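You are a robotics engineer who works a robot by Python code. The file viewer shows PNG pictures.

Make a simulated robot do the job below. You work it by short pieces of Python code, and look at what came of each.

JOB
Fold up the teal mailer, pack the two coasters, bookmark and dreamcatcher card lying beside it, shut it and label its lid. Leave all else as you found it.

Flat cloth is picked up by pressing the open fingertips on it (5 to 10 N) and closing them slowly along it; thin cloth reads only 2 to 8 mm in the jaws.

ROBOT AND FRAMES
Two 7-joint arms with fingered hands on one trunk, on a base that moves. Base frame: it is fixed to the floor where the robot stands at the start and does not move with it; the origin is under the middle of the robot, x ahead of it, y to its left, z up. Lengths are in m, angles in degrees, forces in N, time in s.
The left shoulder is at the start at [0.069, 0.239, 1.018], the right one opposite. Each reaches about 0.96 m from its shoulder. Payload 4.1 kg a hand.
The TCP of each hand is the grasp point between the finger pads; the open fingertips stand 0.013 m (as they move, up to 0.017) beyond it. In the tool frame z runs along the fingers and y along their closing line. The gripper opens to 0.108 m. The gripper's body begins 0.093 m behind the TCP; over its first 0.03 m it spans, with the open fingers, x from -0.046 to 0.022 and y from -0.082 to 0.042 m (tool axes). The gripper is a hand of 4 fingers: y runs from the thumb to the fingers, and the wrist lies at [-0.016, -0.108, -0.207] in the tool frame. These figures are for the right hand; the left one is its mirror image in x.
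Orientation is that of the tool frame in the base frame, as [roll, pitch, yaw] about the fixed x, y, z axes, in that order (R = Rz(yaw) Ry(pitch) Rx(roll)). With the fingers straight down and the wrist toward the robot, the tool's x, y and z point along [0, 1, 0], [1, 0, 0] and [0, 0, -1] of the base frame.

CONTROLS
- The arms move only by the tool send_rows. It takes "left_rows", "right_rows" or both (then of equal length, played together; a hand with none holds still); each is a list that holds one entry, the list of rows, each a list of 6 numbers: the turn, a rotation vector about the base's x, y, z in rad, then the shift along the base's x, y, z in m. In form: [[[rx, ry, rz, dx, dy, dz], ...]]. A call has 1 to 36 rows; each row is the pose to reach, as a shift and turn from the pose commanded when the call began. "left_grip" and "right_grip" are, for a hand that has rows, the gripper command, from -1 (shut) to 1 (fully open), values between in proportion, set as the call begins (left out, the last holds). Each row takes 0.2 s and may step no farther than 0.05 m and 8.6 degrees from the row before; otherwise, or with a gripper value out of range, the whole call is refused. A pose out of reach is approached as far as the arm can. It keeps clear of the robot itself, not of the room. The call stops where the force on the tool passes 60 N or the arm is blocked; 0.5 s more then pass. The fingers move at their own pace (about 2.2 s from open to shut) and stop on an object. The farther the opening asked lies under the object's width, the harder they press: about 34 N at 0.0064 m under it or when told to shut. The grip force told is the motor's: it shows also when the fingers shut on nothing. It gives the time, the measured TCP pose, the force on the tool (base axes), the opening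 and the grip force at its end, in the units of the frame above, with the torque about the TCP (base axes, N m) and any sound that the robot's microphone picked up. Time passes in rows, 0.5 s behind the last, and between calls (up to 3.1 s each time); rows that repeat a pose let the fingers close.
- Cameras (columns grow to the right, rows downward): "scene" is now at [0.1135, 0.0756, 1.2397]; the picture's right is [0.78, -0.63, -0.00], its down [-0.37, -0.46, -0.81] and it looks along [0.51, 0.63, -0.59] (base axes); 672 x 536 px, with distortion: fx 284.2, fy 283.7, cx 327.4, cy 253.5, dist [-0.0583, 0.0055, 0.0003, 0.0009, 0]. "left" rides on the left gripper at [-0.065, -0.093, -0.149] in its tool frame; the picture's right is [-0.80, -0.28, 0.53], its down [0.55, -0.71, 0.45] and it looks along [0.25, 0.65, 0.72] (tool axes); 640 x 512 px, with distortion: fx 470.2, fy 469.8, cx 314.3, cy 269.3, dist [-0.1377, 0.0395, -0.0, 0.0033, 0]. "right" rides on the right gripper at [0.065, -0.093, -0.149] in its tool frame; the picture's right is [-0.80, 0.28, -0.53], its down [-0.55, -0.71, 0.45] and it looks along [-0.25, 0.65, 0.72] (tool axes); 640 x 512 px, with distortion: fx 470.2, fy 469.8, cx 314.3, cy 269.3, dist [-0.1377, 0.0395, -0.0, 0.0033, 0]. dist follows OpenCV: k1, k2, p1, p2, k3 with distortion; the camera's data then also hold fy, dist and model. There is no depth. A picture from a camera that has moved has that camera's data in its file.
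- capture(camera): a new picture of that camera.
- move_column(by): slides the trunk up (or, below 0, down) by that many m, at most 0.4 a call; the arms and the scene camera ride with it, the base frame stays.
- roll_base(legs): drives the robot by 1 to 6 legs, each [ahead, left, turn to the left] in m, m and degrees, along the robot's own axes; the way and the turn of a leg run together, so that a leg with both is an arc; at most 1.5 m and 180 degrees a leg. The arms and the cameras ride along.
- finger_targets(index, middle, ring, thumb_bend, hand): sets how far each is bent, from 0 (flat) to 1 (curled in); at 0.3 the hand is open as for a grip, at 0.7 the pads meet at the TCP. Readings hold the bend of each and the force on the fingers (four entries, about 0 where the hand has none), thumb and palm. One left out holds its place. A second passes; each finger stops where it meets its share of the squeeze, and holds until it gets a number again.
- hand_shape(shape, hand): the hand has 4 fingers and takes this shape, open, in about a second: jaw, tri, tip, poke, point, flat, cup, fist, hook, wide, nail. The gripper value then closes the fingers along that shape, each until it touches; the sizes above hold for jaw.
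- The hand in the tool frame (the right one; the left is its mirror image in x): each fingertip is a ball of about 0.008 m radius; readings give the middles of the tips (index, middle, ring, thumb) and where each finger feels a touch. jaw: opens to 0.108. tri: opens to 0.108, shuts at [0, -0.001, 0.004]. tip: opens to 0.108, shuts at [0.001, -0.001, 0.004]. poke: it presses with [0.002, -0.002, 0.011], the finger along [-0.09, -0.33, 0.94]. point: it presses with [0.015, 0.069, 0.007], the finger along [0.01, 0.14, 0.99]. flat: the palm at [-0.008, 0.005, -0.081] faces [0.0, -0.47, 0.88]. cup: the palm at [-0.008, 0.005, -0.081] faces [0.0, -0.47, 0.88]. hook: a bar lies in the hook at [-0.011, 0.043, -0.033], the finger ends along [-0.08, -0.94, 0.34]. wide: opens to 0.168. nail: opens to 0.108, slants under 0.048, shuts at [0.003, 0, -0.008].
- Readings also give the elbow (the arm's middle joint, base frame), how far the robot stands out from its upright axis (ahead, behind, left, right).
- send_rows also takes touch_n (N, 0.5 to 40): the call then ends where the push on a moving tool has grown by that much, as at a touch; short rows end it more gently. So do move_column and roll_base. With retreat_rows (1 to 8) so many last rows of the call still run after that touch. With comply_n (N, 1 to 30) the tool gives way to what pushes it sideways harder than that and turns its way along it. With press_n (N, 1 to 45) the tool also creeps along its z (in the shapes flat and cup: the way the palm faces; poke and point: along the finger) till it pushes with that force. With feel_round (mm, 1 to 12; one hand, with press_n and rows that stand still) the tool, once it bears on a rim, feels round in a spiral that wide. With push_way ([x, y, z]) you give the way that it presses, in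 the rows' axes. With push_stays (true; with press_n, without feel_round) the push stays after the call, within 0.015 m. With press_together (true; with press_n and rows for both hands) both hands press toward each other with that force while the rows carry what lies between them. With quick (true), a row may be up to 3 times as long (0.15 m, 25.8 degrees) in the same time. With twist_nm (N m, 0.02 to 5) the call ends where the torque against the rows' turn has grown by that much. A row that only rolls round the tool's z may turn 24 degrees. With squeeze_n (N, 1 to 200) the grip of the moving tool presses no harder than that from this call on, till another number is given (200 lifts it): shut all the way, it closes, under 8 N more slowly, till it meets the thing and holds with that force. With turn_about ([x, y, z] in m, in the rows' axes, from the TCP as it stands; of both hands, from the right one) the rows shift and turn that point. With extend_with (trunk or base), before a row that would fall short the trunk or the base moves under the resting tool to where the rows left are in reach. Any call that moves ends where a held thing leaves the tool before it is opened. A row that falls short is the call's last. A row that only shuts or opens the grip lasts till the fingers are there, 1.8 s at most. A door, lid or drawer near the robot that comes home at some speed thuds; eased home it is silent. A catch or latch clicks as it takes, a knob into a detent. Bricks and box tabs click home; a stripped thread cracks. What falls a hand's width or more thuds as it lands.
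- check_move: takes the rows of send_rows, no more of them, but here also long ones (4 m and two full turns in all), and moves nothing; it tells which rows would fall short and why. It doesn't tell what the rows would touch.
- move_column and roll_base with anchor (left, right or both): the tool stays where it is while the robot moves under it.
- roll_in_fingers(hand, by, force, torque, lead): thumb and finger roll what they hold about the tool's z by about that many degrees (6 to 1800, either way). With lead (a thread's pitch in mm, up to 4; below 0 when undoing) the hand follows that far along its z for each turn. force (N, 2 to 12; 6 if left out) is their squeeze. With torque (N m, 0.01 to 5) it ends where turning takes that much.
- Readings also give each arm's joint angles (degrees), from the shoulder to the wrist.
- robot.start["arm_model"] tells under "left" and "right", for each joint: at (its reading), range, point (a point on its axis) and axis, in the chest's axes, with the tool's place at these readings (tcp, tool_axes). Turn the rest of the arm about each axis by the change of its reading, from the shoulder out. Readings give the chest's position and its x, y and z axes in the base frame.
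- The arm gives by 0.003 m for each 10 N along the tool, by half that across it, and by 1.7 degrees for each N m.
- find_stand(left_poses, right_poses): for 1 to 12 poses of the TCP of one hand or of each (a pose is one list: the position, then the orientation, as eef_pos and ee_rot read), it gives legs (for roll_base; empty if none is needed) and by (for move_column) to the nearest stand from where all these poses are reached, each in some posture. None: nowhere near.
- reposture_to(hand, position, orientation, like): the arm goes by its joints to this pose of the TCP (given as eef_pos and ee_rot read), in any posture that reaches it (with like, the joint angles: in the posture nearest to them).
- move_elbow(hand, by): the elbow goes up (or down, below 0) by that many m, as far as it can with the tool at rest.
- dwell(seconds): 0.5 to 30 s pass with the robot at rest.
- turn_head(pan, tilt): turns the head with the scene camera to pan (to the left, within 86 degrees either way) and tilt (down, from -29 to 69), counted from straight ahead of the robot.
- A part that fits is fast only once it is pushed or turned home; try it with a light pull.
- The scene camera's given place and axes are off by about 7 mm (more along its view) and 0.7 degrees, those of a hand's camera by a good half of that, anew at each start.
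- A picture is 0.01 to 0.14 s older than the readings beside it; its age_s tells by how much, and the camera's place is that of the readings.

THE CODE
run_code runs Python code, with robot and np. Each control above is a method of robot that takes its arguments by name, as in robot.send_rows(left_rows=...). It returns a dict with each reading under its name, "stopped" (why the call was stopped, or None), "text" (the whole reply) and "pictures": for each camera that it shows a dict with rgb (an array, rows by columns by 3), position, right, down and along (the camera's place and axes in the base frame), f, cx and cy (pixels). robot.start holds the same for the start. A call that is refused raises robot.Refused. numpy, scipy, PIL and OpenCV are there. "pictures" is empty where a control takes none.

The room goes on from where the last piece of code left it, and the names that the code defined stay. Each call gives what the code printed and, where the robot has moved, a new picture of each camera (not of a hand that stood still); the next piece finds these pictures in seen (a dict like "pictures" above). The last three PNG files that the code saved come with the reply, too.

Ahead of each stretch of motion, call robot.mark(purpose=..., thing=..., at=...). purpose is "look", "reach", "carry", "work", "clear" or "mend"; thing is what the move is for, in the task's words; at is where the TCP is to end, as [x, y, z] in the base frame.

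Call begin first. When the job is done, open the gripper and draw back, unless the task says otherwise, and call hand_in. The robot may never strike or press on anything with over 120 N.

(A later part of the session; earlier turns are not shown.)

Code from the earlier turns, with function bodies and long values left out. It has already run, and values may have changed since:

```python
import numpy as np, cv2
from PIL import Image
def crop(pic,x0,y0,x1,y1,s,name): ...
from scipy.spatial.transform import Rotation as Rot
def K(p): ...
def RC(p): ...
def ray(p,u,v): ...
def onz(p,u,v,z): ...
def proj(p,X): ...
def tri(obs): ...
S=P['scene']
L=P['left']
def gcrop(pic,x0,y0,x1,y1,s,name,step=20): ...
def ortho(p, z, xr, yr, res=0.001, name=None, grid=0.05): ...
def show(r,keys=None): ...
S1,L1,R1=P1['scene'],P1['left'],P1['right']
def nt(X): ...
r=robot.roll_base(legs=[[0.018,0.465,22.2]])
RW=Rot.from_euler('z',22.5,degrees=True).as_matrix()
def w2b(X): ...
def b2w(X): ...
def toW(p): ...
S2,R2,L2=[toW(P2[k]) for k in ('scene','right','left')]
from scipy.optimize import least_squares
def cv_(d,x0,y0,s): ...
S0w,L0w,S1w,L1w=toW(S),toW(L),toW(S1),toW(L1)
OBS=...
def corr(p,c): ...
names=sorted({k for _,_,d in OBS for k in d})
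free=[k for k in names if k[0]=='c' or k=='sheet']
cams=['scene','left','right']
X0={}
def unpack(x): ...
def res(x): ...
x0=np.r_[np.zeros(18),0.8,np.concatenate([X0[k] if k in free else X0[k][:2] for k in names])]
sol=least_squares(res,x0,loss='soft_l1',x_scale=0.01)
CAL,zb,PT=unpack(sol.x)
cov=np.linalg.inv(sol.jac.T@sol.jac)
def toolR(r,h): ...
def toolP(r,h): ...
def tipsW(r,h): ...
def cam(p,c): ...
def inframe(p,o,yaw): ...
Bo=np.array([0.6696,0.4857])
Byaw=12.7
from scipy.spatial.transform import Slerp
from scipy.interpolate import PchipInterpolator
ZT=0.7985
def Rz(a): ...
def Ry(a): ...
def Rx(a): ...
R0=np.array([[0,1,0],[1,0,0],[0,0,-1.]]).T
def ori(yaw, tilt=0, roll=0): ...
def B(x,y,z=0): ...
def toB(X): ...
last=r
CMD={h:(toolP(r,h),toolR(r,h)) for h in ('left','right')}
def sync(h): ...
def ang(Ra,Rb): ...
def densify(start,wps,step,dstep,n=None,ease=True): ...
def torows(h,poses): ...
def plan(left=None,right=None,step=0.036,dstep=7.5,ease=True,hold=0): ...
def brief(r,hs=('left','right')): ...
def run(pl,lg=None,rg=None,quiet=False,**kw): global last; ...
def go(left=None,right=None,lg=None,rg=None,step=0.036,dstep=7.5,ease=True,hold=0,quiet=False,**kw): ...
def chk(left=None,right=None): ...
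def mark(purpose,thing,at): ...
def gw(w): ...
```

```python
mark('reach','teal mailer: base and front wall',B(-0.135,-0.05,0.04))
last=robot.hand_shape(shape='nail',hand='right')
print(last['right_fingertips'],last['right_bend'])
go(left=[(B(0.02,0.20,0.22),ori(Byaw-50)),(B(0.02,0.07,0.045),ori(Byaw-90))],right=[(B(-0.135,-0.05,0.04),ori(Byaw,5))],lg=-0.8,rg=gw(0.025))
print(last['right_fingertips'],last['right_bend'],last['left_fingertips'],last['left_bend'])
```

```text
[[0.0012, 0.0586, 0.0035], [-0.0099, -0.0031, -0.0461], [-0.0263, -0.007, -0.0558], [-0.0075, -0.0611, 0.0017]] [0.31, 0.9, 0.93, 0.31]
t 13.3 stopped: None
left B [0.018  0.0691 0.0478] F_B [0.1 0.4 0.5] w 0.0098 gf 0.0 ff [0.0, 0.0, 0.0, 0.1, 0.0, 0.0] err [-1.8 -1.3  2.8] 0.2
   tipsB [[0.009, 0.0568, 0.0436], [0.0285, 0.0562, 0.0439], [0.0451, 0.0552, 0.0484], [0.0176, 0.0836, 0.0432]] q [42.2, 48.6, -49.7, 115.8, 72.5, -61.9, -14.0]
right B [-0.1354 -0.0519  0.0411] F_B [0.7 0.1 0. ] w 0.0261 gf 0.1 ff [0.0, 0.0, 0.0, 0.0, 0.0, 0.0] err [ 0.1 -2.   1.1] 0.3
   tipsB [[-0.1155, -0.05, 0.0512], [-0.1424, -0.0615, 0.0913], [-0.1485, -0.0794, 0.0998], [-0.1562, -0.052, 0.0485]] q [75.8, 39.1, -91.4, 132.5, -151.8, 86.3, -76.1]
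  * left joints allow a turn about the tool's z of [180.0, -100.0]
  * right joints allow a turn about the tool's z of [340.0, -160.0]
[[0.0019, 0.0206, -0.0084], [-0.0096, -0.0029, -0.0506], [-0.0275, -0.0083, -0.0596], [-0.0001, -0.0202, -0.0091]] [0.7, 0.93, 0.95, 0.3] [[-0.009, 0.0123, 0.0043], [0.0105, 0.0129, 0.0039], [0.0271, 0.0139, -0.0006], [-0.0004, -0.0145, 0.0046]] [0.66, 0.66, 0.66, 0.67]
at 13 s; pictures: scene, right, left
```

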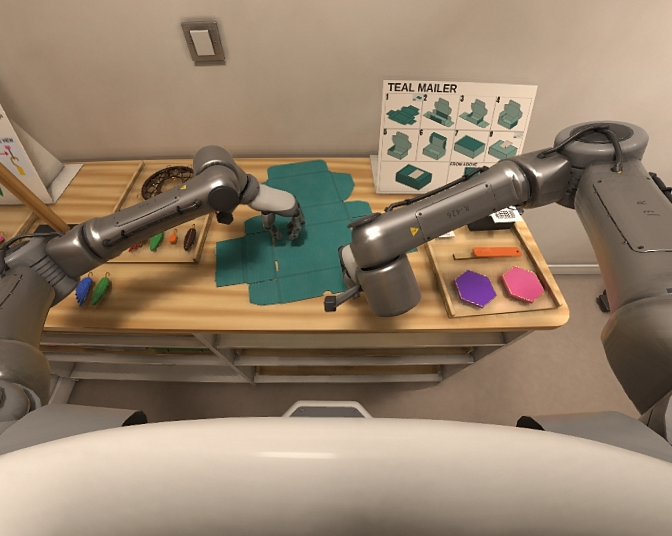

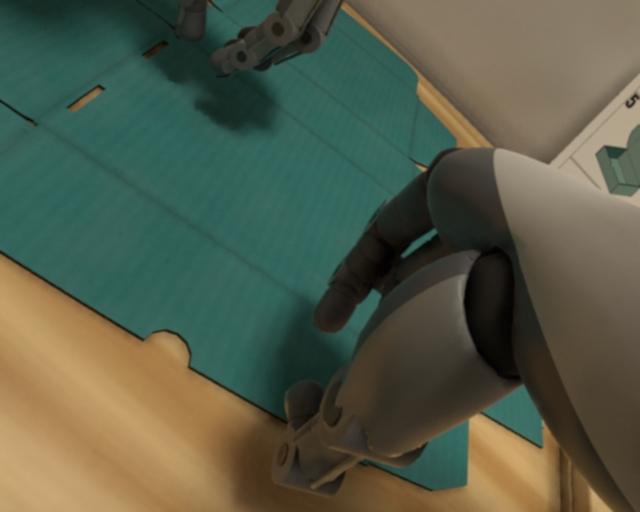

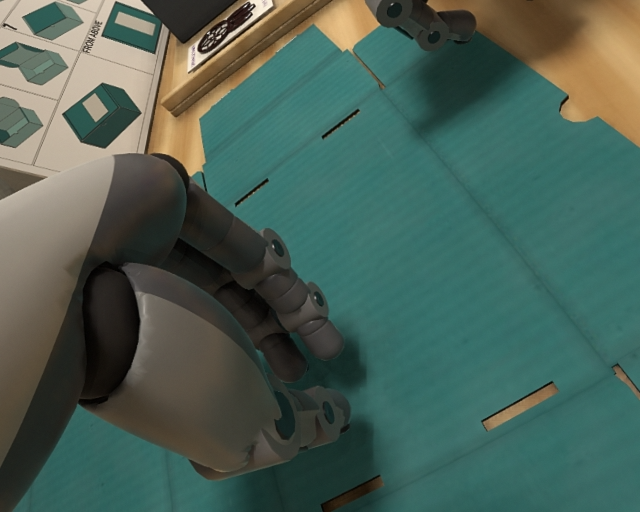

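```python
P3=dict(seen); r3=last
def BP(pts): return np.array([B(*p) for p in pts])
def blank_polys(fw=0,bw=0,lid=0,tuck=0,eLF=0,eRF=0,eLB=0,eRB=0,oL=0,oR=0,iL=0,iR=0,dL=0,dR=0,sL=None,sR=None):
    z=0.0015; out={}
    def rot(axis_pt,axis,a): 
        R=Rot.from_rotvec(np.radians(a)*np.array(axis,float)).as_matrix(); c=np.array(axis_pt,float)
        return lambda p:(np.asarray(p,float)-c)@R.T+c
    def P_(l): return np.array([[x,y,z] for x,y in l])
    out['base']=P_([(-.0745,-.113),(-.0745,.113),(.0745,.113),(.0745,-.113)])
    F=rot((-.0745,0,z),(0,1,0),fw); Bk=rot((.0745,0,z),(0,-1,0),bw); Ld=rot((.1445,0,z),(0,-1,0),lid); Tk=rot((.29,0,z),(0,-1,0),tuck)
    out['fw']=F(P_([(-.0745,-.111),(-.1435,-.111),(-.1435,.111),(-.0745,.111)]))
    out['bw']=Bk(P_([(.0745,-.111),(.1445,-.111),(.1445,.111),(.0745,.111)]))
    out['lid']=Bk(Ld(P_([(.1445,-.1025),(.29,-.1025),(.29,.1025),(.1445,.1025)])))
    out['tuck']=Bk(Ld(Tk(P_([(.29,-.0975),(.333,-.0975),(.347,-.092),(.353,-.078),(.353,.078),(.347,.092),(.333,.0975),(.29,.0975)]))))
    for s,n,ef,eb,o,i,d,st in ((1,'L',eLF,eLB,oL,iL,dL,sL),(-1,'R',eRF,eRB,oR,iR,dR,sR)):
        ear=lambda g:P_([(g*.078,s*.111),(g*.078,s*.18),(g*.126,s*.18),(g*.1385,s*.155),(g*.1415,s*.111)])
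        out['eF'+n]=F(rot((0,s*.111,z),(s,0,0),ef)(ear(-1))); out['eB'+n]=Bk(rot((0,s*.111,z),(s,0,0),eb)(ear(1)))
        out['d'+n]=Bk(Ld(rot((0,s*.1025,z),(s,0,0),d)(P_([(.1475,s*.1025),(.153,s*.12),(.172,s*.141),(.208,s*.1625),(.263,s*.1625),(.283,s*.1025)]))))
        if st is None: st=i/2
        O=rot((0,s*.113,z),(s,0,0),o);S_=rot((0,s*.1835,z),(s,0,0),st);I=rot((0,s*.19,z),(s,0,0),i-st)
        out['o'+n]=O(P_([(-.076,s*.113),(-.076,s*.1835),(.076,s*.1835),(.076,s*.113)]))
        out['i'+n]=O(S_(I(P_([(-.071,s*.19),(-.0685,s*.2565),(.0685,s*.2565),(.071,s*.19)]))))
        for g in (1,-1): out['slot%s%d'%(n,g)]=P_([(g*.024,s*.1045),(g*.055,s*.1045),(g*.055,s*.11),(g*.024,s*.11)])
    return out
def overlay(pic,c,name,s=2,box=None,only=None,extra=None,**A):
    p=cam(pic,c); im=np.ascontiguousarray(pic['rgb']); 
    x0,y0,x1,y1=box or (0,0,im.shape[1],im.shape[0])
    im=cv2.resize(im[y0:y1,x0:x1],None,fx=s,fy=s,interpolation=cv2.INTER_CUBIC)
    polys=blank_polys(**A)
    for k,pl in polys.items():
        if only is not None and k not in only: continue
        pl=BP(pl)
        for a,b in zip(pl,np.roll(pl,-1,0)):
            seg=a+np.outer(np.linspace(0,1,12),b-a); cc=(seg-p['position'])@RC(p).T
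            ok=(cc[:,2]>0.02)&(np.hypot(cc[:,0],cc[:,1])<1.5*cc[:,2])
            if ok.sum()<2: continue
            uv=(proj(p,seg[ok])-[x0,y0]+.5)*s
            cv2.polylines(im,[np.round(uv*8).astype(np.int32)],False,(255,60,60),1,cv2.LINE_AA,3)
    if extra is not None:
        for uv in (proj(p,extra)-[x0,y0]+.5)*s: cv2.drawMarker(im,tuple(int(v) for v in uv),(255,255,0),cv2.MARKER_CROSS,10,1)
    Image.fromarray(im).save(name)
tp=np.r_[tipsW(last,'left'),tipsW(last,'right')]
overlay(P3['right'],'right','a.png',extra=tp); overlay(P3['left'],'left','b.png',extra=tp)
im=np.clip(P3['left']['rgb'].astype(float)*1.8,0,255).astype(np.uint8)
gcrop(im,350,0,510,90,8,'c.png',10)
```

```text
at 13 s; pictures: a.png, b.png, c.png
```

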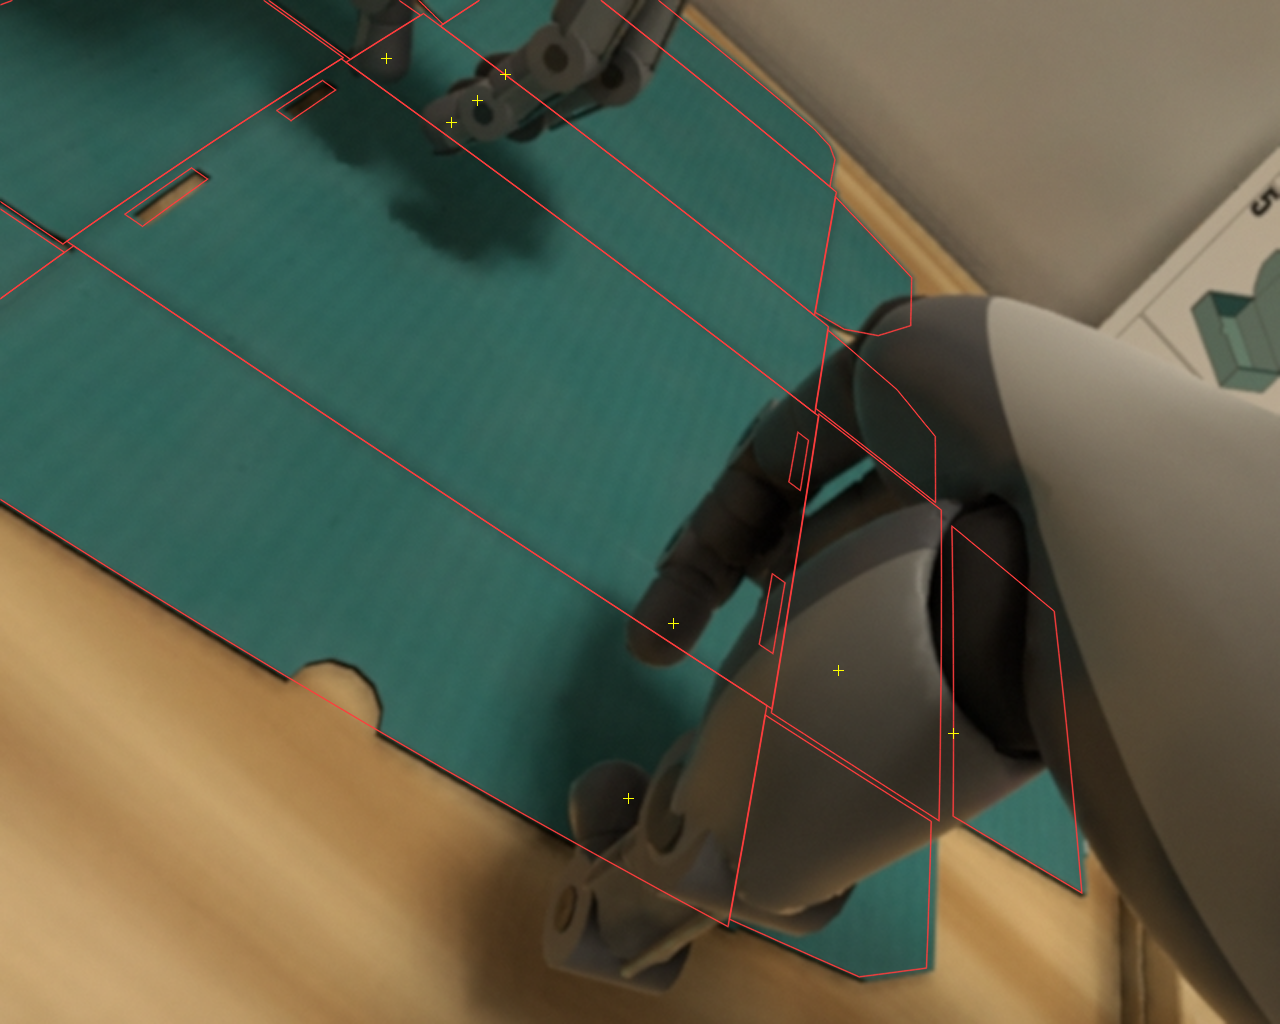

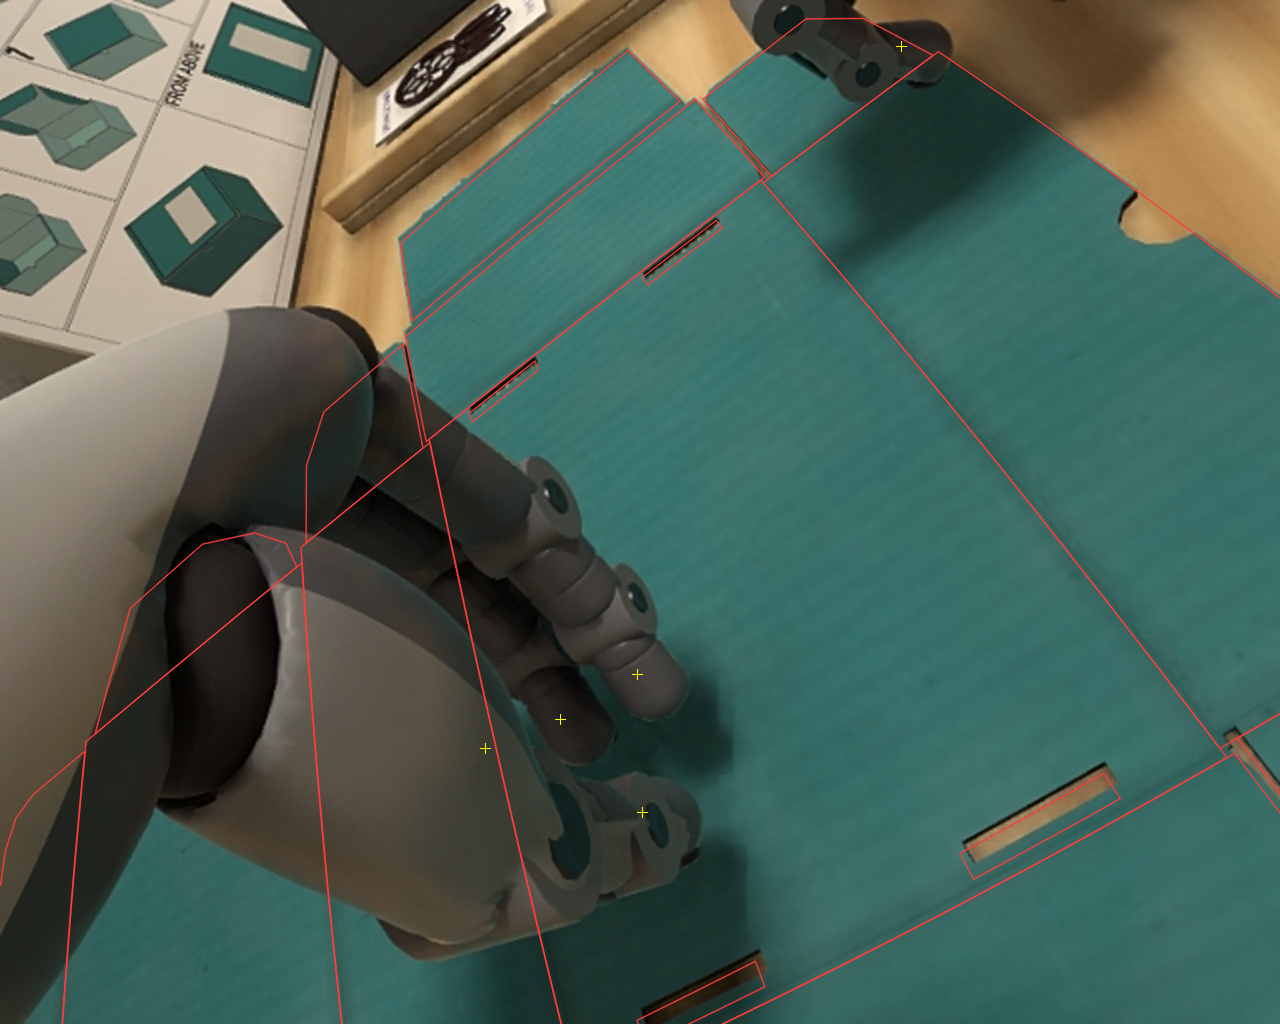

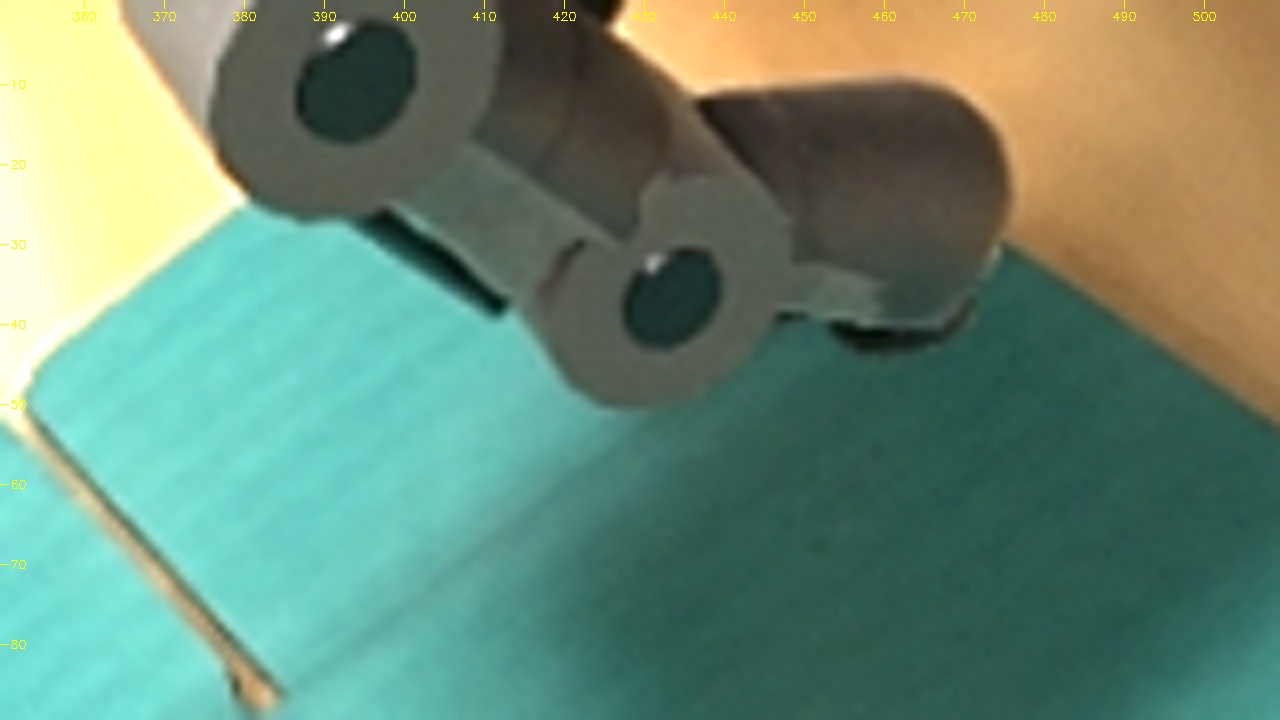

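```python
def intool(pic,c,uv,r,h,x):
    p=cam(pic,c); R=toolR(r,h); o=(p['position']-toolP(r,h))@R; d=ray(p,*uv)@R
    return (o+d*(x-o[0])/d[0]).round(4)
for n,uv,x in [('PIP',(394,8),.012),('DIP',(433,36),.011),('tipball',(462,23),.002),('nail0',(453,40),.002),('nail1',(471,37),.002)]:
    print(n,intool(P3['left'],'left',uv,r3,'right',x))
for n,uv,x in [('IP',(284,453),.010),('tipball',(306,401),0.0),('MCP',(331,402),.012)]:
    print('thumb',n,intool(P3['right'],'right',uv,r3,'right',x))
for n,uv,x in [('DIP',(243,57),-.018),('PIP',(277,28),-.018)]:
    print('left jaw',n,intool(P3['right'],'right',uv,r3,'left',x))
im=np.clip(P3['right']['rgb'].astype(float)*2.0,0,255).astype(np.uint8)
gcrop(im,250,250,450,512,4,'a.png',10)
gcrop(im,160,0,350,100,6,'b.png',10)
```

```text
PIP [ 0.012   0.0455 -0.0368]
DIP [ 0.011   0.0336 -0.0132]
tipball [ 0.002   0.0151 -0.0047]
nail0 [0.002  0.0221 0.0009]
nail1 [0.002  0.0129 0.0052]
thumb IP [ 0.01   -0.0482 -0.0221]
thumb tipball [ 0.     -0.0197 -0.0037]
thumb MCP [ 0.012  -0.0379 -0.0457]
left jaw DIP [-0.018   0.0212 -0.009 ]
left jaw PIP [-0.018   0.0285 -0.034 ]
at 13 s; pictures: a.png, b.png
```

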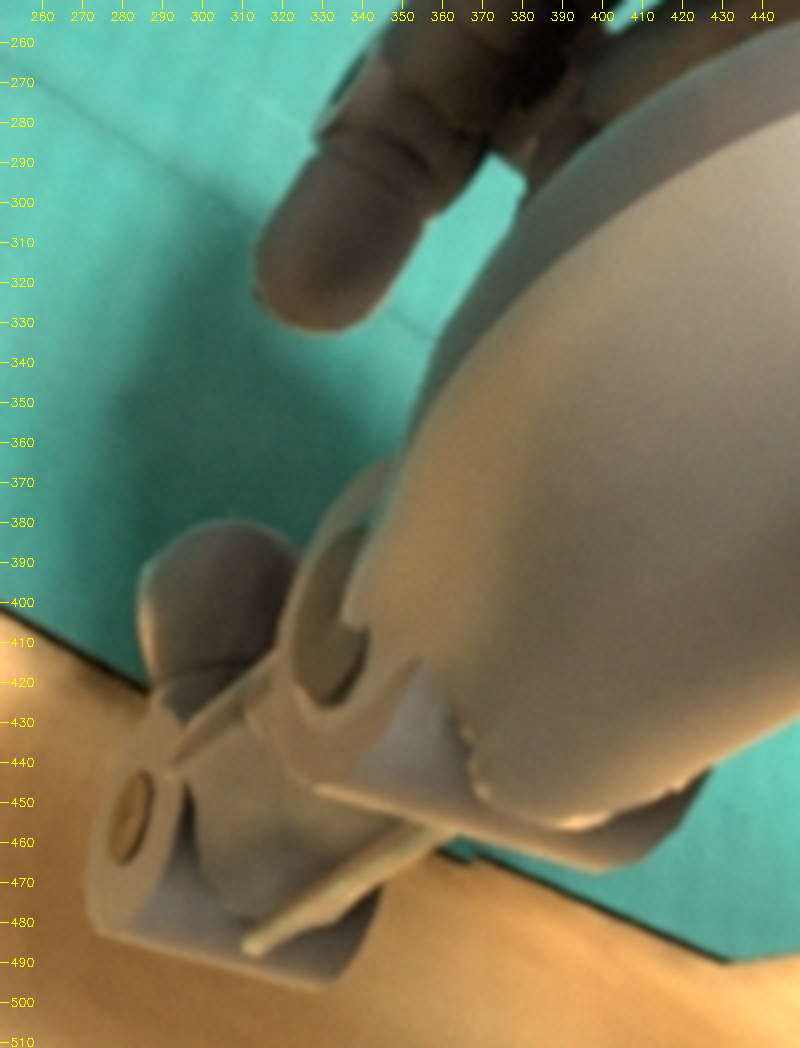

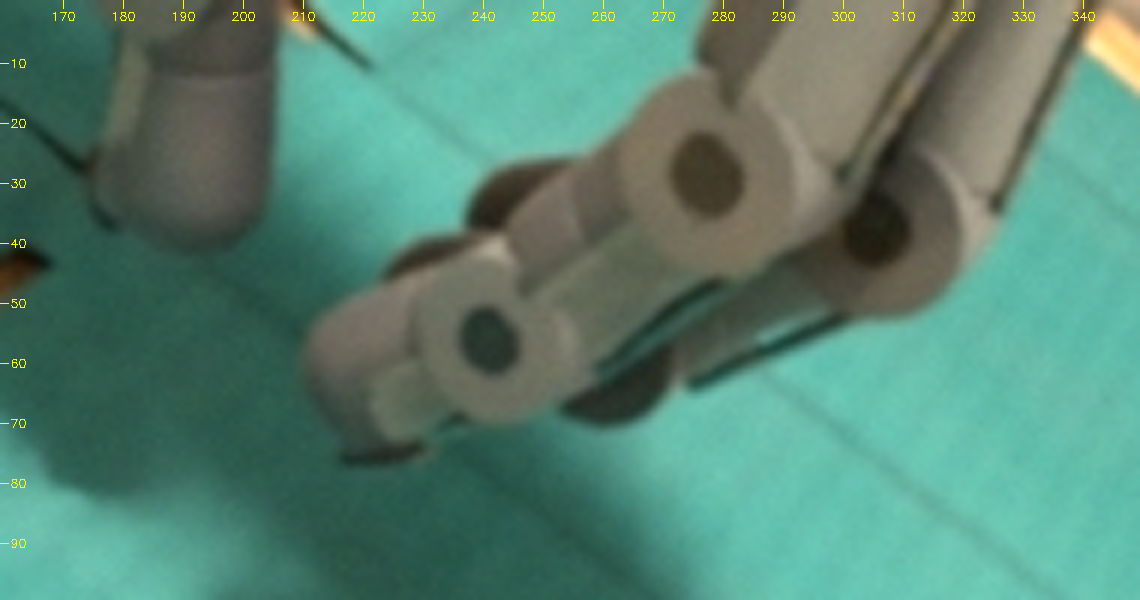

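```python
mark('work','teal mailer: hold the base down',B(0.02,0.07,0.013))
go(left=[(B(0.02,0.07,0.008),None)],step=0.01,ease=False,touch_n=3)
go(left=[(CMD['left'][0],None)],hold=3,press_n=7,push_stays=True)
last=robot.finger_targets(index=0.95,hand='right'); print(last['right_fingertips'],last['right_bend'])
def tip(h,i): return np.array(last[h+'_fingertips'][i])
def at(h,i,X,R): return (np.asarray(X)-R@tip(h,i),R)
mark('reach','teal mailer: front wall',B(-0.137,-0.05,0.004))
Rf=ori(Byaw,3)
go(right=[at('right',3,B(-0.158,-0.05,0.022),Rf)],step=0.02,quiet=True)
go(right=[at('right',3,B(-0.158,-0.05,0.004),Rf)],step=0.003,ease=False,touch_n=2)
```

```text
t 15.4 stopped: stopped in row 4 (left hand): the force on the tool changed by as much as was asked; the commanded pose now lies on the row's line, as far along as the tool got
left B [0.0186 0.0683 0.0186] F_B [1.  0.5 0.4] w 0.01 gf 0.1 ff [0.1, 0.0, 0.0, 0.1, 0.4, 0.1] err [0. 0. 0.] 0.0
   tipsB [[0.0096, 0.056, 0.0143], [0.0291, 0.0554, 0.0147], [0.0457, 0.0544, 0.0192], [0.0187, 0.0824, 0.0154]] q [40.4, 47.3, -51.1, 113.5, 70.6, -60.0, -16.0]
  * left_touch [None, None, None, [-0.0038, -0.0182, 0.014]]
  * left joints allow a turn about the tool's z of [180.0, -120.0]
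  * stopped in row 4 (left hand) the force on the tool changed by as much as was asked; the commanded pose now lies on the row's line, as far along as the tool got
t 16.7 stopped: None
left B [0.0209 0.0685 0.0154] F_B [0.6 0.4 4.3] w 0.0101 gf 0.1 ff [0.1, 0.5, 0.0, 0.0, 0.1, 0.0] err [0. 0. 0.] 0.0
   tipsB [[0.0128, 0.0619, 0.0131], [0.0316, 0.0587, 0.013], [0.048, 0.0546, 0.016], [0.0187, 0.0735, 0.0156]] q [40.2, 47.2, -51.2, 113.2, 70.6, -59.8, -16.3]
  * left_mean force [-0.37, 0.41, 4.82]
  * left_still pressing with 7
  * left_touch [None, [0.0142, 0.0059, 0.011], None, None]
  * right_mean force [0.28, 0.01, 0.4]
  * left joints allow a turn about the tool's z of [180.0, -120.0]
[[0.0036, -0.0175, -0.0424], [-0.0099, -0.0044, -0.0512], [-0.0275, -0.0083, -0.0596], [-0.0001, -0.0202, -0.0091]] [0.91, 0.93, 0.95, 0.3]
t 20.7 stopped: stopped in row 6 (right hand): the force on the tool changed by as much as was asked; the commanded pose now lies on the row's line, as far along as the tool got
right B [-0.1372 -0.0505  0.0032] F_B [0.3 0.9 0.4] w 0.0294 gf 0.4 ff [0.0, 0.0, 0.1, 0.0, 0.4, 0.1] err [0. 0. 0.] 0.0
   tipsB [[-0.1531, -0.0467, 0.056], [-0.1439, -0.0605, 0.0541], [-0.1483, -0.0781, 0.0623], [-0.1574, -0.0511, 0.0113]] q [72.5, 37.7, -93.9, 128.6, -154.5, 83.2, -76.5]
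  * left_still pressing with 7
  * left_touch [[-0.0089, 0.0133, 0.0135], [0.0152, 0.0109, 0.0132], None, [-0.0036, -0.0178, 0.0139]]
  * right_touch [None, None, None, [0.0053, -0.0168, 0.0007]]
  * right joints allow a turn about the tool's z of [340.0, -160.0]
  * stopped in row 6 (right hand) the force on the tool changed by as much as was asked; the commanded pose now lies on the row's line, as far along as the tool got
at 21 s; pictures: scene, right, left
```

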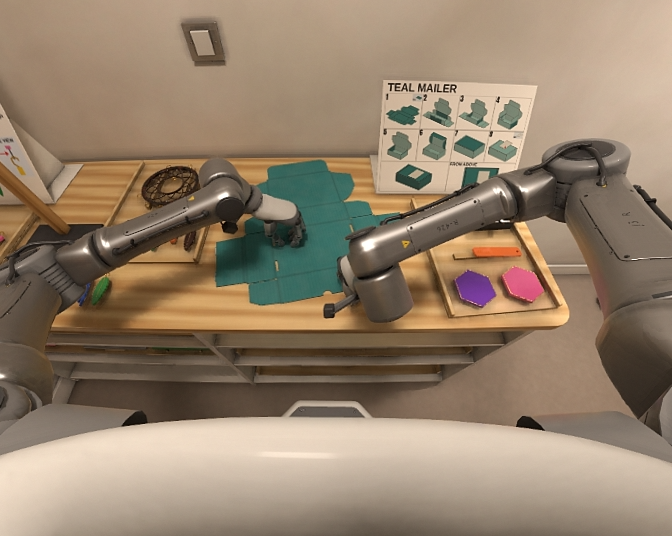

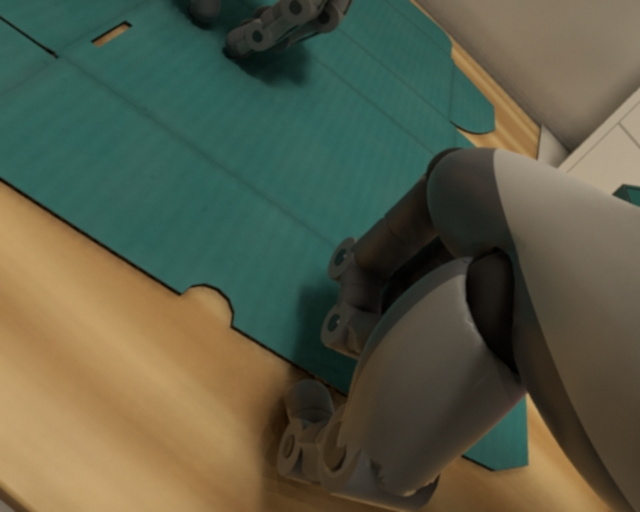

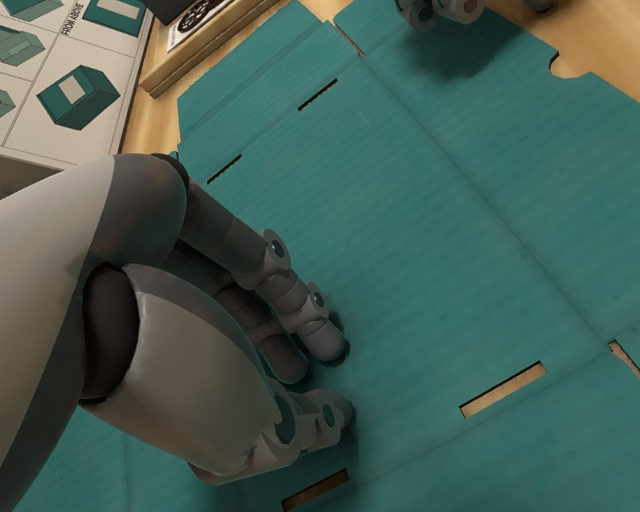

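```python
ZT=0.8002
def touchB(h):
    T=last.get(h+'_touch') or []
    return [None if t is None else toB(toolP(last,h)+toolR(last,h)@np.array(t)).round(4).tolist() for t in T]
def dB(x,y,z): return Rz(Byaw)@np.array([x,y,z])
def rel(h,x,y,z,R=None): return (CMD[h][0]+dB(x,y,z),R)
mark('work','teal mailer: front wall',CMD['right'][0]+dB(0.014,0,0))
go(right=[rel('right',0.014,0,0)],step=0.0025,ease=False,press_n=1.5)
print(touchB('right'),touchB('left'))
```

```text
t 22.3 stopped: None
right B [-0.1244 -0.0508  0.0008] F_B [-1.8 -0.2  2.6] w 0.0299 gf 1.8 ff [0.0, 0.0, 0.0, 0.0, 3.2, 0.0] err [0. 0. 0.] 0.0
   tipsB [[-0.1404, -0.047, 0.0536], [-0.1312, -0.0608, 0.0517], [-0.1355, -0.0785, 0.0599], [-0.1456, -0.0504, 0.0084]] q [73.1, 37.8, -93.5, 126.5, -153.5, 81.1, -77.6]
  * left_still pressing with 7
  * left_touch [[-0.0095, 0.0139, 0.0129], None, None, [-0.0044, -0.018, 0.0132]]
  * right_touch [None, None, None, [0.002, -0.0182, -0.0022]]
  * right joints allow a turn about the tool's z of [340.0, -150.0]
[None, None, None, [-0.1427, -0.0489, 0.0021]] [[0.0096, 0.0544, 0.0035], None, None, [0.0147, 0.0863, 0.0032]]
at 22 s; pictures: scene, right
```

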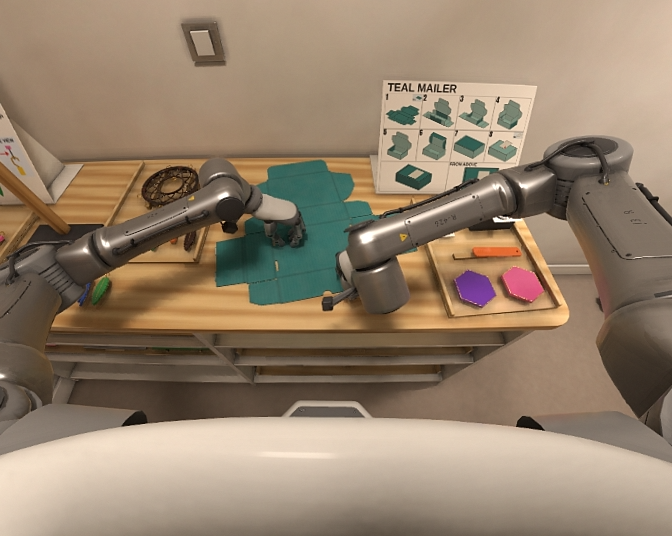

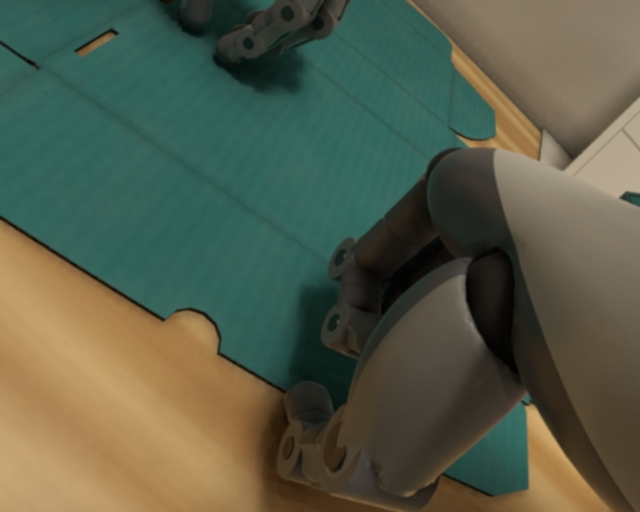

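```python
e0=toB(CMD['right'][0])
def arc_edge(a,extra=0.0,R=0.069): return np.array([R*(1-np.cos(np.radians(a)))+extra*np.cos(np.radians(a)),0,R*np.sin(np.radians(a))-extra*np.sin(np.radians(a))])
mark('work','teal mailer: front wall',B(*(e0+arc_edge(18,0.002))))
go(right=[(B(*(e0+arc_edge(a,0.002))),None) for a in (3,8,13,18)],step=0.005,ease=False,hold=1)
print(touchB('right'),touchB('left'))
c=robot.capture(camera='left'); print(c.keys())
```

```text
t 24.0 stopped: None
right B [-0.1196 -0.0509  0.021 ] F_B [0.  0.7 0. ] w 0.03 gf 0.1 ff [0.0, 0.0, 0.1, 0.0, 0.1, 0.1] err [-0.4 -0.2 -0.5] 0.0
   tipsB [[-0.1356, -0.0471, 0.0738], [-0.1264, -0.0609, 0.0719], [-0.1307, -0.0786, 0.0801], [-0.1408, -0.0505, 0.0286]] q [75.1, 38.7, -92.1, 127.3, -150.7, 81.3, -78.2]
  * left_still pressing with 7
  * left_touch [[-0.0091, 0.0144, 0.013], [0.0153, 0.0104, 0.013], None, [-0.0041, -0.0169, 0.0129]]
  * right joints allow a turn about the tool's z of [340.0, -160.0]
[] [[0.0104, 0.0538, 0.0032], [0.0349, 0.0578, 0.0032], None, [0.0155, 0.0851, 0.0033]]
dict_keys(['stopped', 'text', 'taken', 'pictures'])
at 24 s; pictures: scene, right
```

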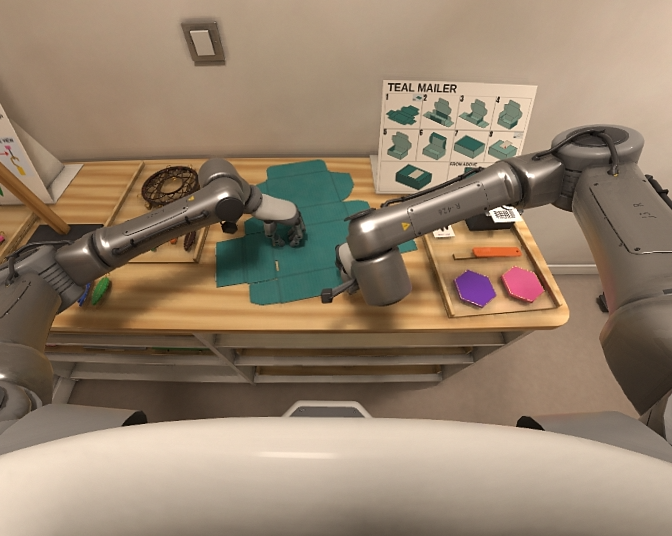

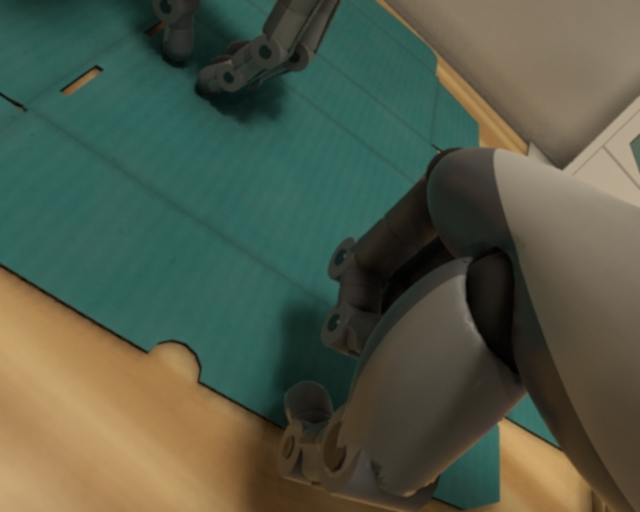

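```python
def cap(c): return robot.capture(camera=c)['pictures'][c]
tp=np.r_[tipsW(last,'left'),tipsW(last,'right')]
overlay(seen['right'],'right','a.png',extra=tp); PL=cap('left'); overlay(PL,'left','b.png',extra=tp)
```

```text
at 24 s; pictures: a.png, b.png
```

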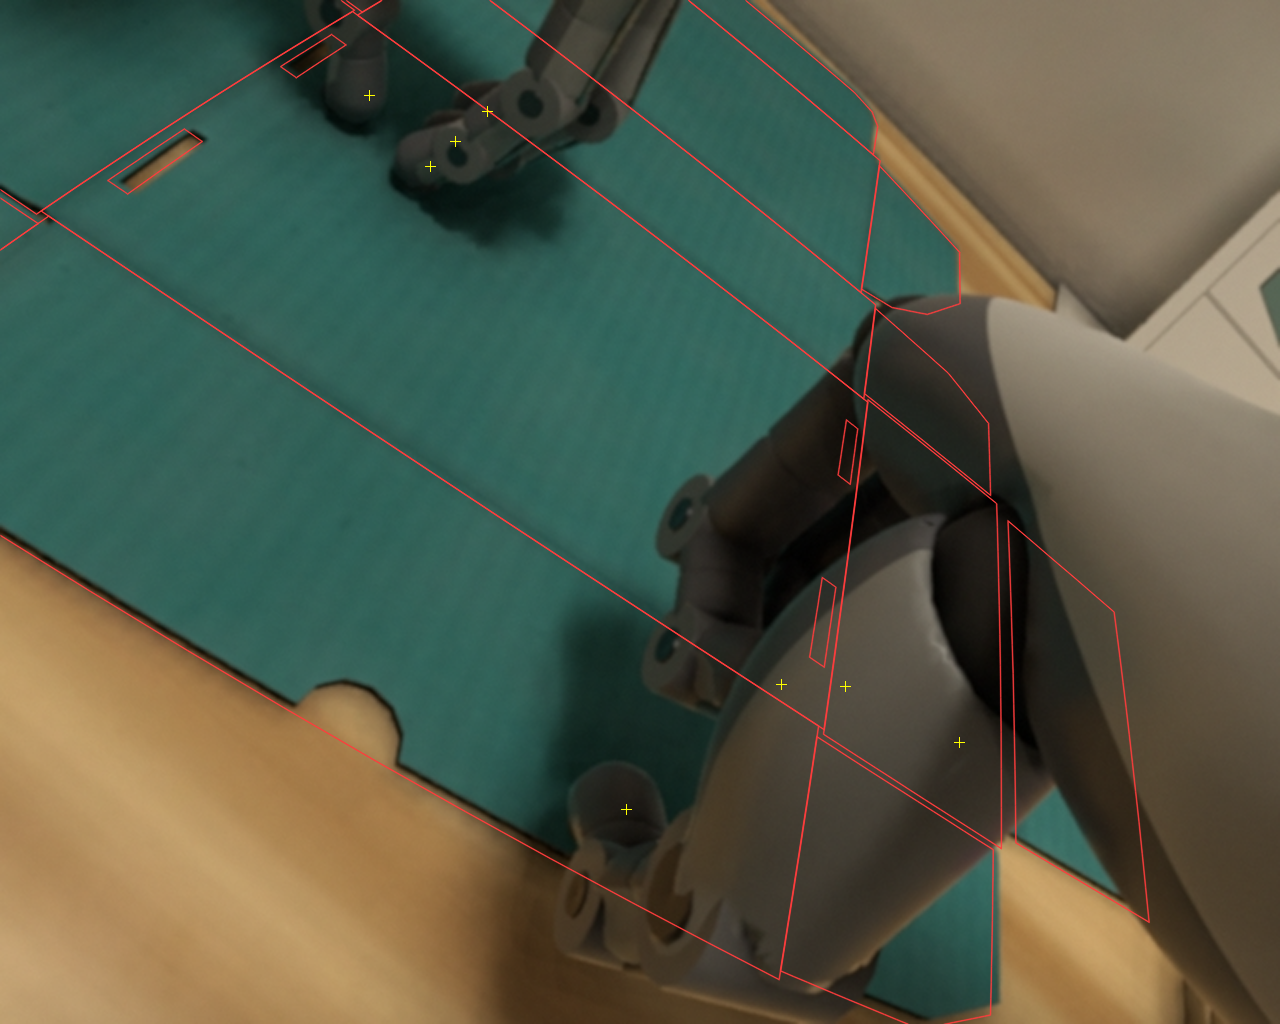

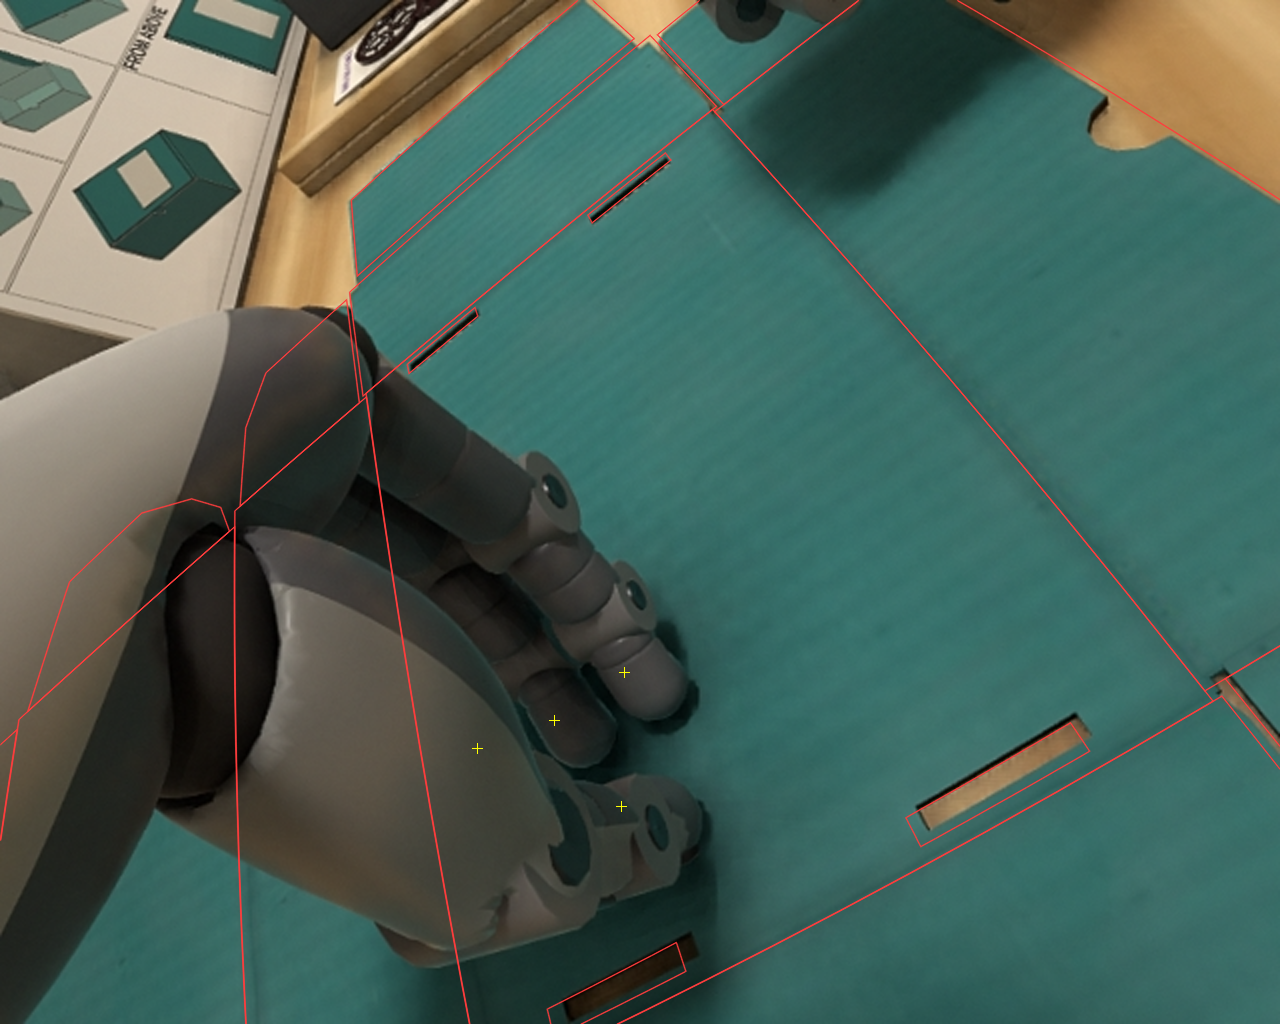

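```python
mark('mend','teal mailer: front wall',B(-0.122,-0.05,0.005))
go(left=[(toolP(last,'left'),toolR(last,'left'))] and [(CMD['left'][0],None)],hold=2,press_n=12,push_stays=True)
Rf=ori(Byaw,10)
go(right=[at('right',3,B(-0.151,-0.05,0.020),Rf),at('right',3,B(-0.153,-0.05,0.0095),Rf)],step=0.008,ease=False,quiet=True)
go(right=[rel('right',0,0,0)],hold=2,press_n=2.5)
print(touchB('right'),last.get('right_touch'),last['right_fingertips'][3])
go(right=[rel('right',0.011,0,0)],step=0.002,ease=False,press_n=2.5,push_way=[0,0,-1],hold=1)
print(touchB('right'),last.get('right_touch'),last['right_fingertips'][3])
```

```text
t 24.9 stopped: None
left B [0.0195 0.0687 0.0165] F_B [ 1.1  1.1 14.1] w 0.0088 gf 0.0 ff [0.0, 0.1, 0.0, 0.0, 14.1, 0.0] err [0. 0. 0.] 0.0
   tipsB [[0.0108, 0.0559, 0.0127], [0.0294, 0.0561, 0.0125], [0.0465, 0.0547, 0.0172], [0.0191, 0.0817, 0.0133]] q [40.4, 47.1, -51.2, 113.3, 70.5, -60.0, -16.2]
  * left_mean force [1.02, 0.9, 11.01]
  * left_still pressing with 12
  * left_touch [None, None, None, [-0.0038, -0.0174, 0.013]]
  * right_mean force [-0.21, -0.16, -0.26]
  * left joints allow a turn about the tool's z of [180.0, -120.0]
t 27.3 stopped: None
right B [-0.13   -0.0503  0.0026] F_B [-0.1 -0.1  1.7] w 0.0291 gf 0.3 ff [0.1, 0.0, 0.0, 0.0, 0.7, 0.0] err [0. 0. 0.] 0.0
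   tipsB [[-0.1526, -0.0461, 0.0529], [-0.1433, -0.0599, 0.0523], [-0.1486, -0.0775, 0.06], [-0.1519, -0.0503, 0.0092]] q [71.2, 36.3, -95.7, 131.0, -163.9, 88.5, -73.9]
  * left_mean force [0.55, 0.16, 11.15]
  * left_still pressing with 12
  * left_touch [[-0.0102, 0.013, 0.0125], [0.0159, 0.0096, 0.0131], None, [-0.0029, -0.0181, 0.0124]]
  * right_mean force [-0.18, -0.09, 0.98]
  * right_touch [None, None, None, [0.0057, -0.0175, -0.0006]]
  * right joints allow a turn about the tool's z of [330.0, 0.0]
[None, None, None, [-0.1474, -0.0446, 0.0001]] [None, None, None, [0.0057, -0.0175, -0.0006]] [-0.0001, -0.0204, -0.0103]
t 29.0 stopped: None
right B [-0.1229 -0.0511  0.0048] F_B [-5.5 -0.8  4.2] w 0.0304 gf 3.8 ff [0.1, 0.0, 0.0, 0.0, 7.6, 0.1] err [0. 0. 0.] 0.0
   tipsB [[-0.1452, -0.047, 0.0552], [-0.1358, -0.0607, 0.0546], [-0.1411, -0.0783, 0.0623], [-0.1461, -0.0508, 0.0103]] q [71.9, 36.7, -95.4, 129.5, -162.8, 86.6, -74.6]
  * left_still pressing with 12
  * left_touch [None, None, None, [-0.004, -0.0179, 0.0125]]
  * right_touch [None, None, None, [-0.0001, -0.0185, 0.0]]
  * right joints allow a turn about the tool's z of [330.0, -10.0]
[None, None, None, [-0.1411, -0.0512, 0.0017]] [None, None, None, [-0.0001, -0.0185, 0.0]] [0.0003, -0.022, -0.0093]
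at 29 s; pictures: scene, right
```

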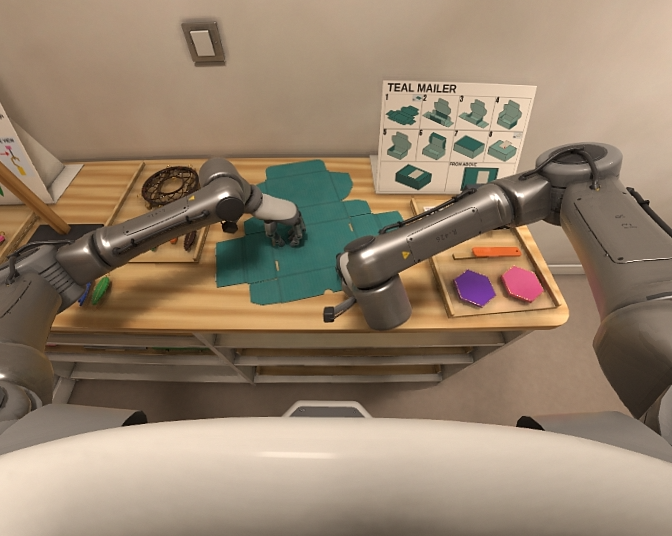

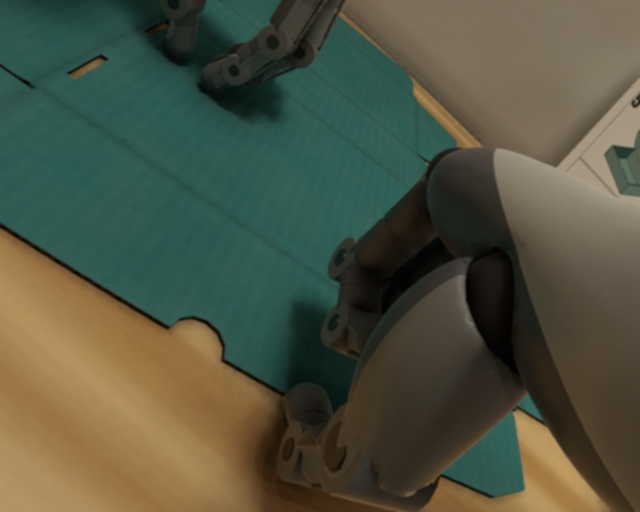

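```python
im=np.clip(seen['right']['rgb'].astype(float)*2.2,0,255).astype(np.uint8)
gcrop(im,220,340,380,500,7,'a.png',10)
PL=cap('left'); im=np.clip(PL['rgb'].astype(float)*1.5,0,255).astype(np.uint8)
gcrop(im,400,0,640,100,5,'b.png',10)
gcrop(im,430,330,640,440,6,'c.png',10)
print(last['text'])
```

```text
time: 29.0
left_eef_pos: [0.4094, 0.7718, 0.8168]
left_ee_rot: [180.0, -0.2, 35.2]
left_contact_force: [1.4, 0.8, 10.7]
left_still pressing with: 12
left_wrist_torque: [0.16, 0.1, -0.05]
left_gripper_width: 0.0101
left_gripper_force: 0.1
left_shape: jaw
left_bend: [0.66, 0.66, 0.66, 0.67]
left_finger forces: [0.0, 0.1, 0.0, 0.0, 11.2, 0.0]
left_fingertips: [[-0.0096, 0.0128, 0.0042], [0.0102, 0.0129, 0.0044], [0.0271, 0.0139, -0.0006], [0.0001, -0.0136, 0.0041]]
left_touch: [-, -, -, [-0.004, -0.0179, 0.0125]]
left_joint angles: [40.5, 47.1, -51.3, 113.1, 70.5, -60.1, -16.2]
left_elbow: [0.0441, 1.0161, 1.0164]
right_eef_pos: [0.3618, 0.5924, 0.805]
right_ee_rot: [170.3, 0.3, 125.3]
right_contact_force: [-4.0, -3.8, 4.2]
right_wrist_torque: [-0.02, 0.08, -0.01]
right_gripper_width: 0.0304
right_gripper_force: 3.8
right_shape: fingers
right_bend: [0.95, 0.93, 0.95, 0.48]
right_finger forces: [0.1, 0.0, 0.0, 0.0, 7.6, 0.1]
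right_fingertips: [[0.0039, -0.0135, -0.0535], [-0.0099, -0.0044, -0.0512], [-0.0275, -0.0083, -0.0596], [0.0003, -0.022, -0.0093]]
right_touch: [-, -, -, [-0.0001, -0.0185, 0.0]]
right_joint angles: [71.9, 36.7, -95.4, 129.5, -162.8, 86.6, -74.6]
right_elbow: [0.4767, 0.2876, 1.1312]
right joints allow a turn about the tool's z of: [330.0, -10.0]
trunk travel left (down, up): [-0.706, 0.234]
robot x, y, heading: [-0.0744, 0.4582, 21.9]
stands out: [0.62, 0.289, 0.551, 0.437]
chest position: [-0.0695, 0.4559, 1.1988]
chest axes: [[0.9251, 0.3798, -0.0023], [-0.3798, 0.9251, -0.0002], [0.0021, 0.0011, 1.0]]
head pan, tilt: [0.1, 54.9]
at 29 s; pictures: a.png, b.png, c.png
```

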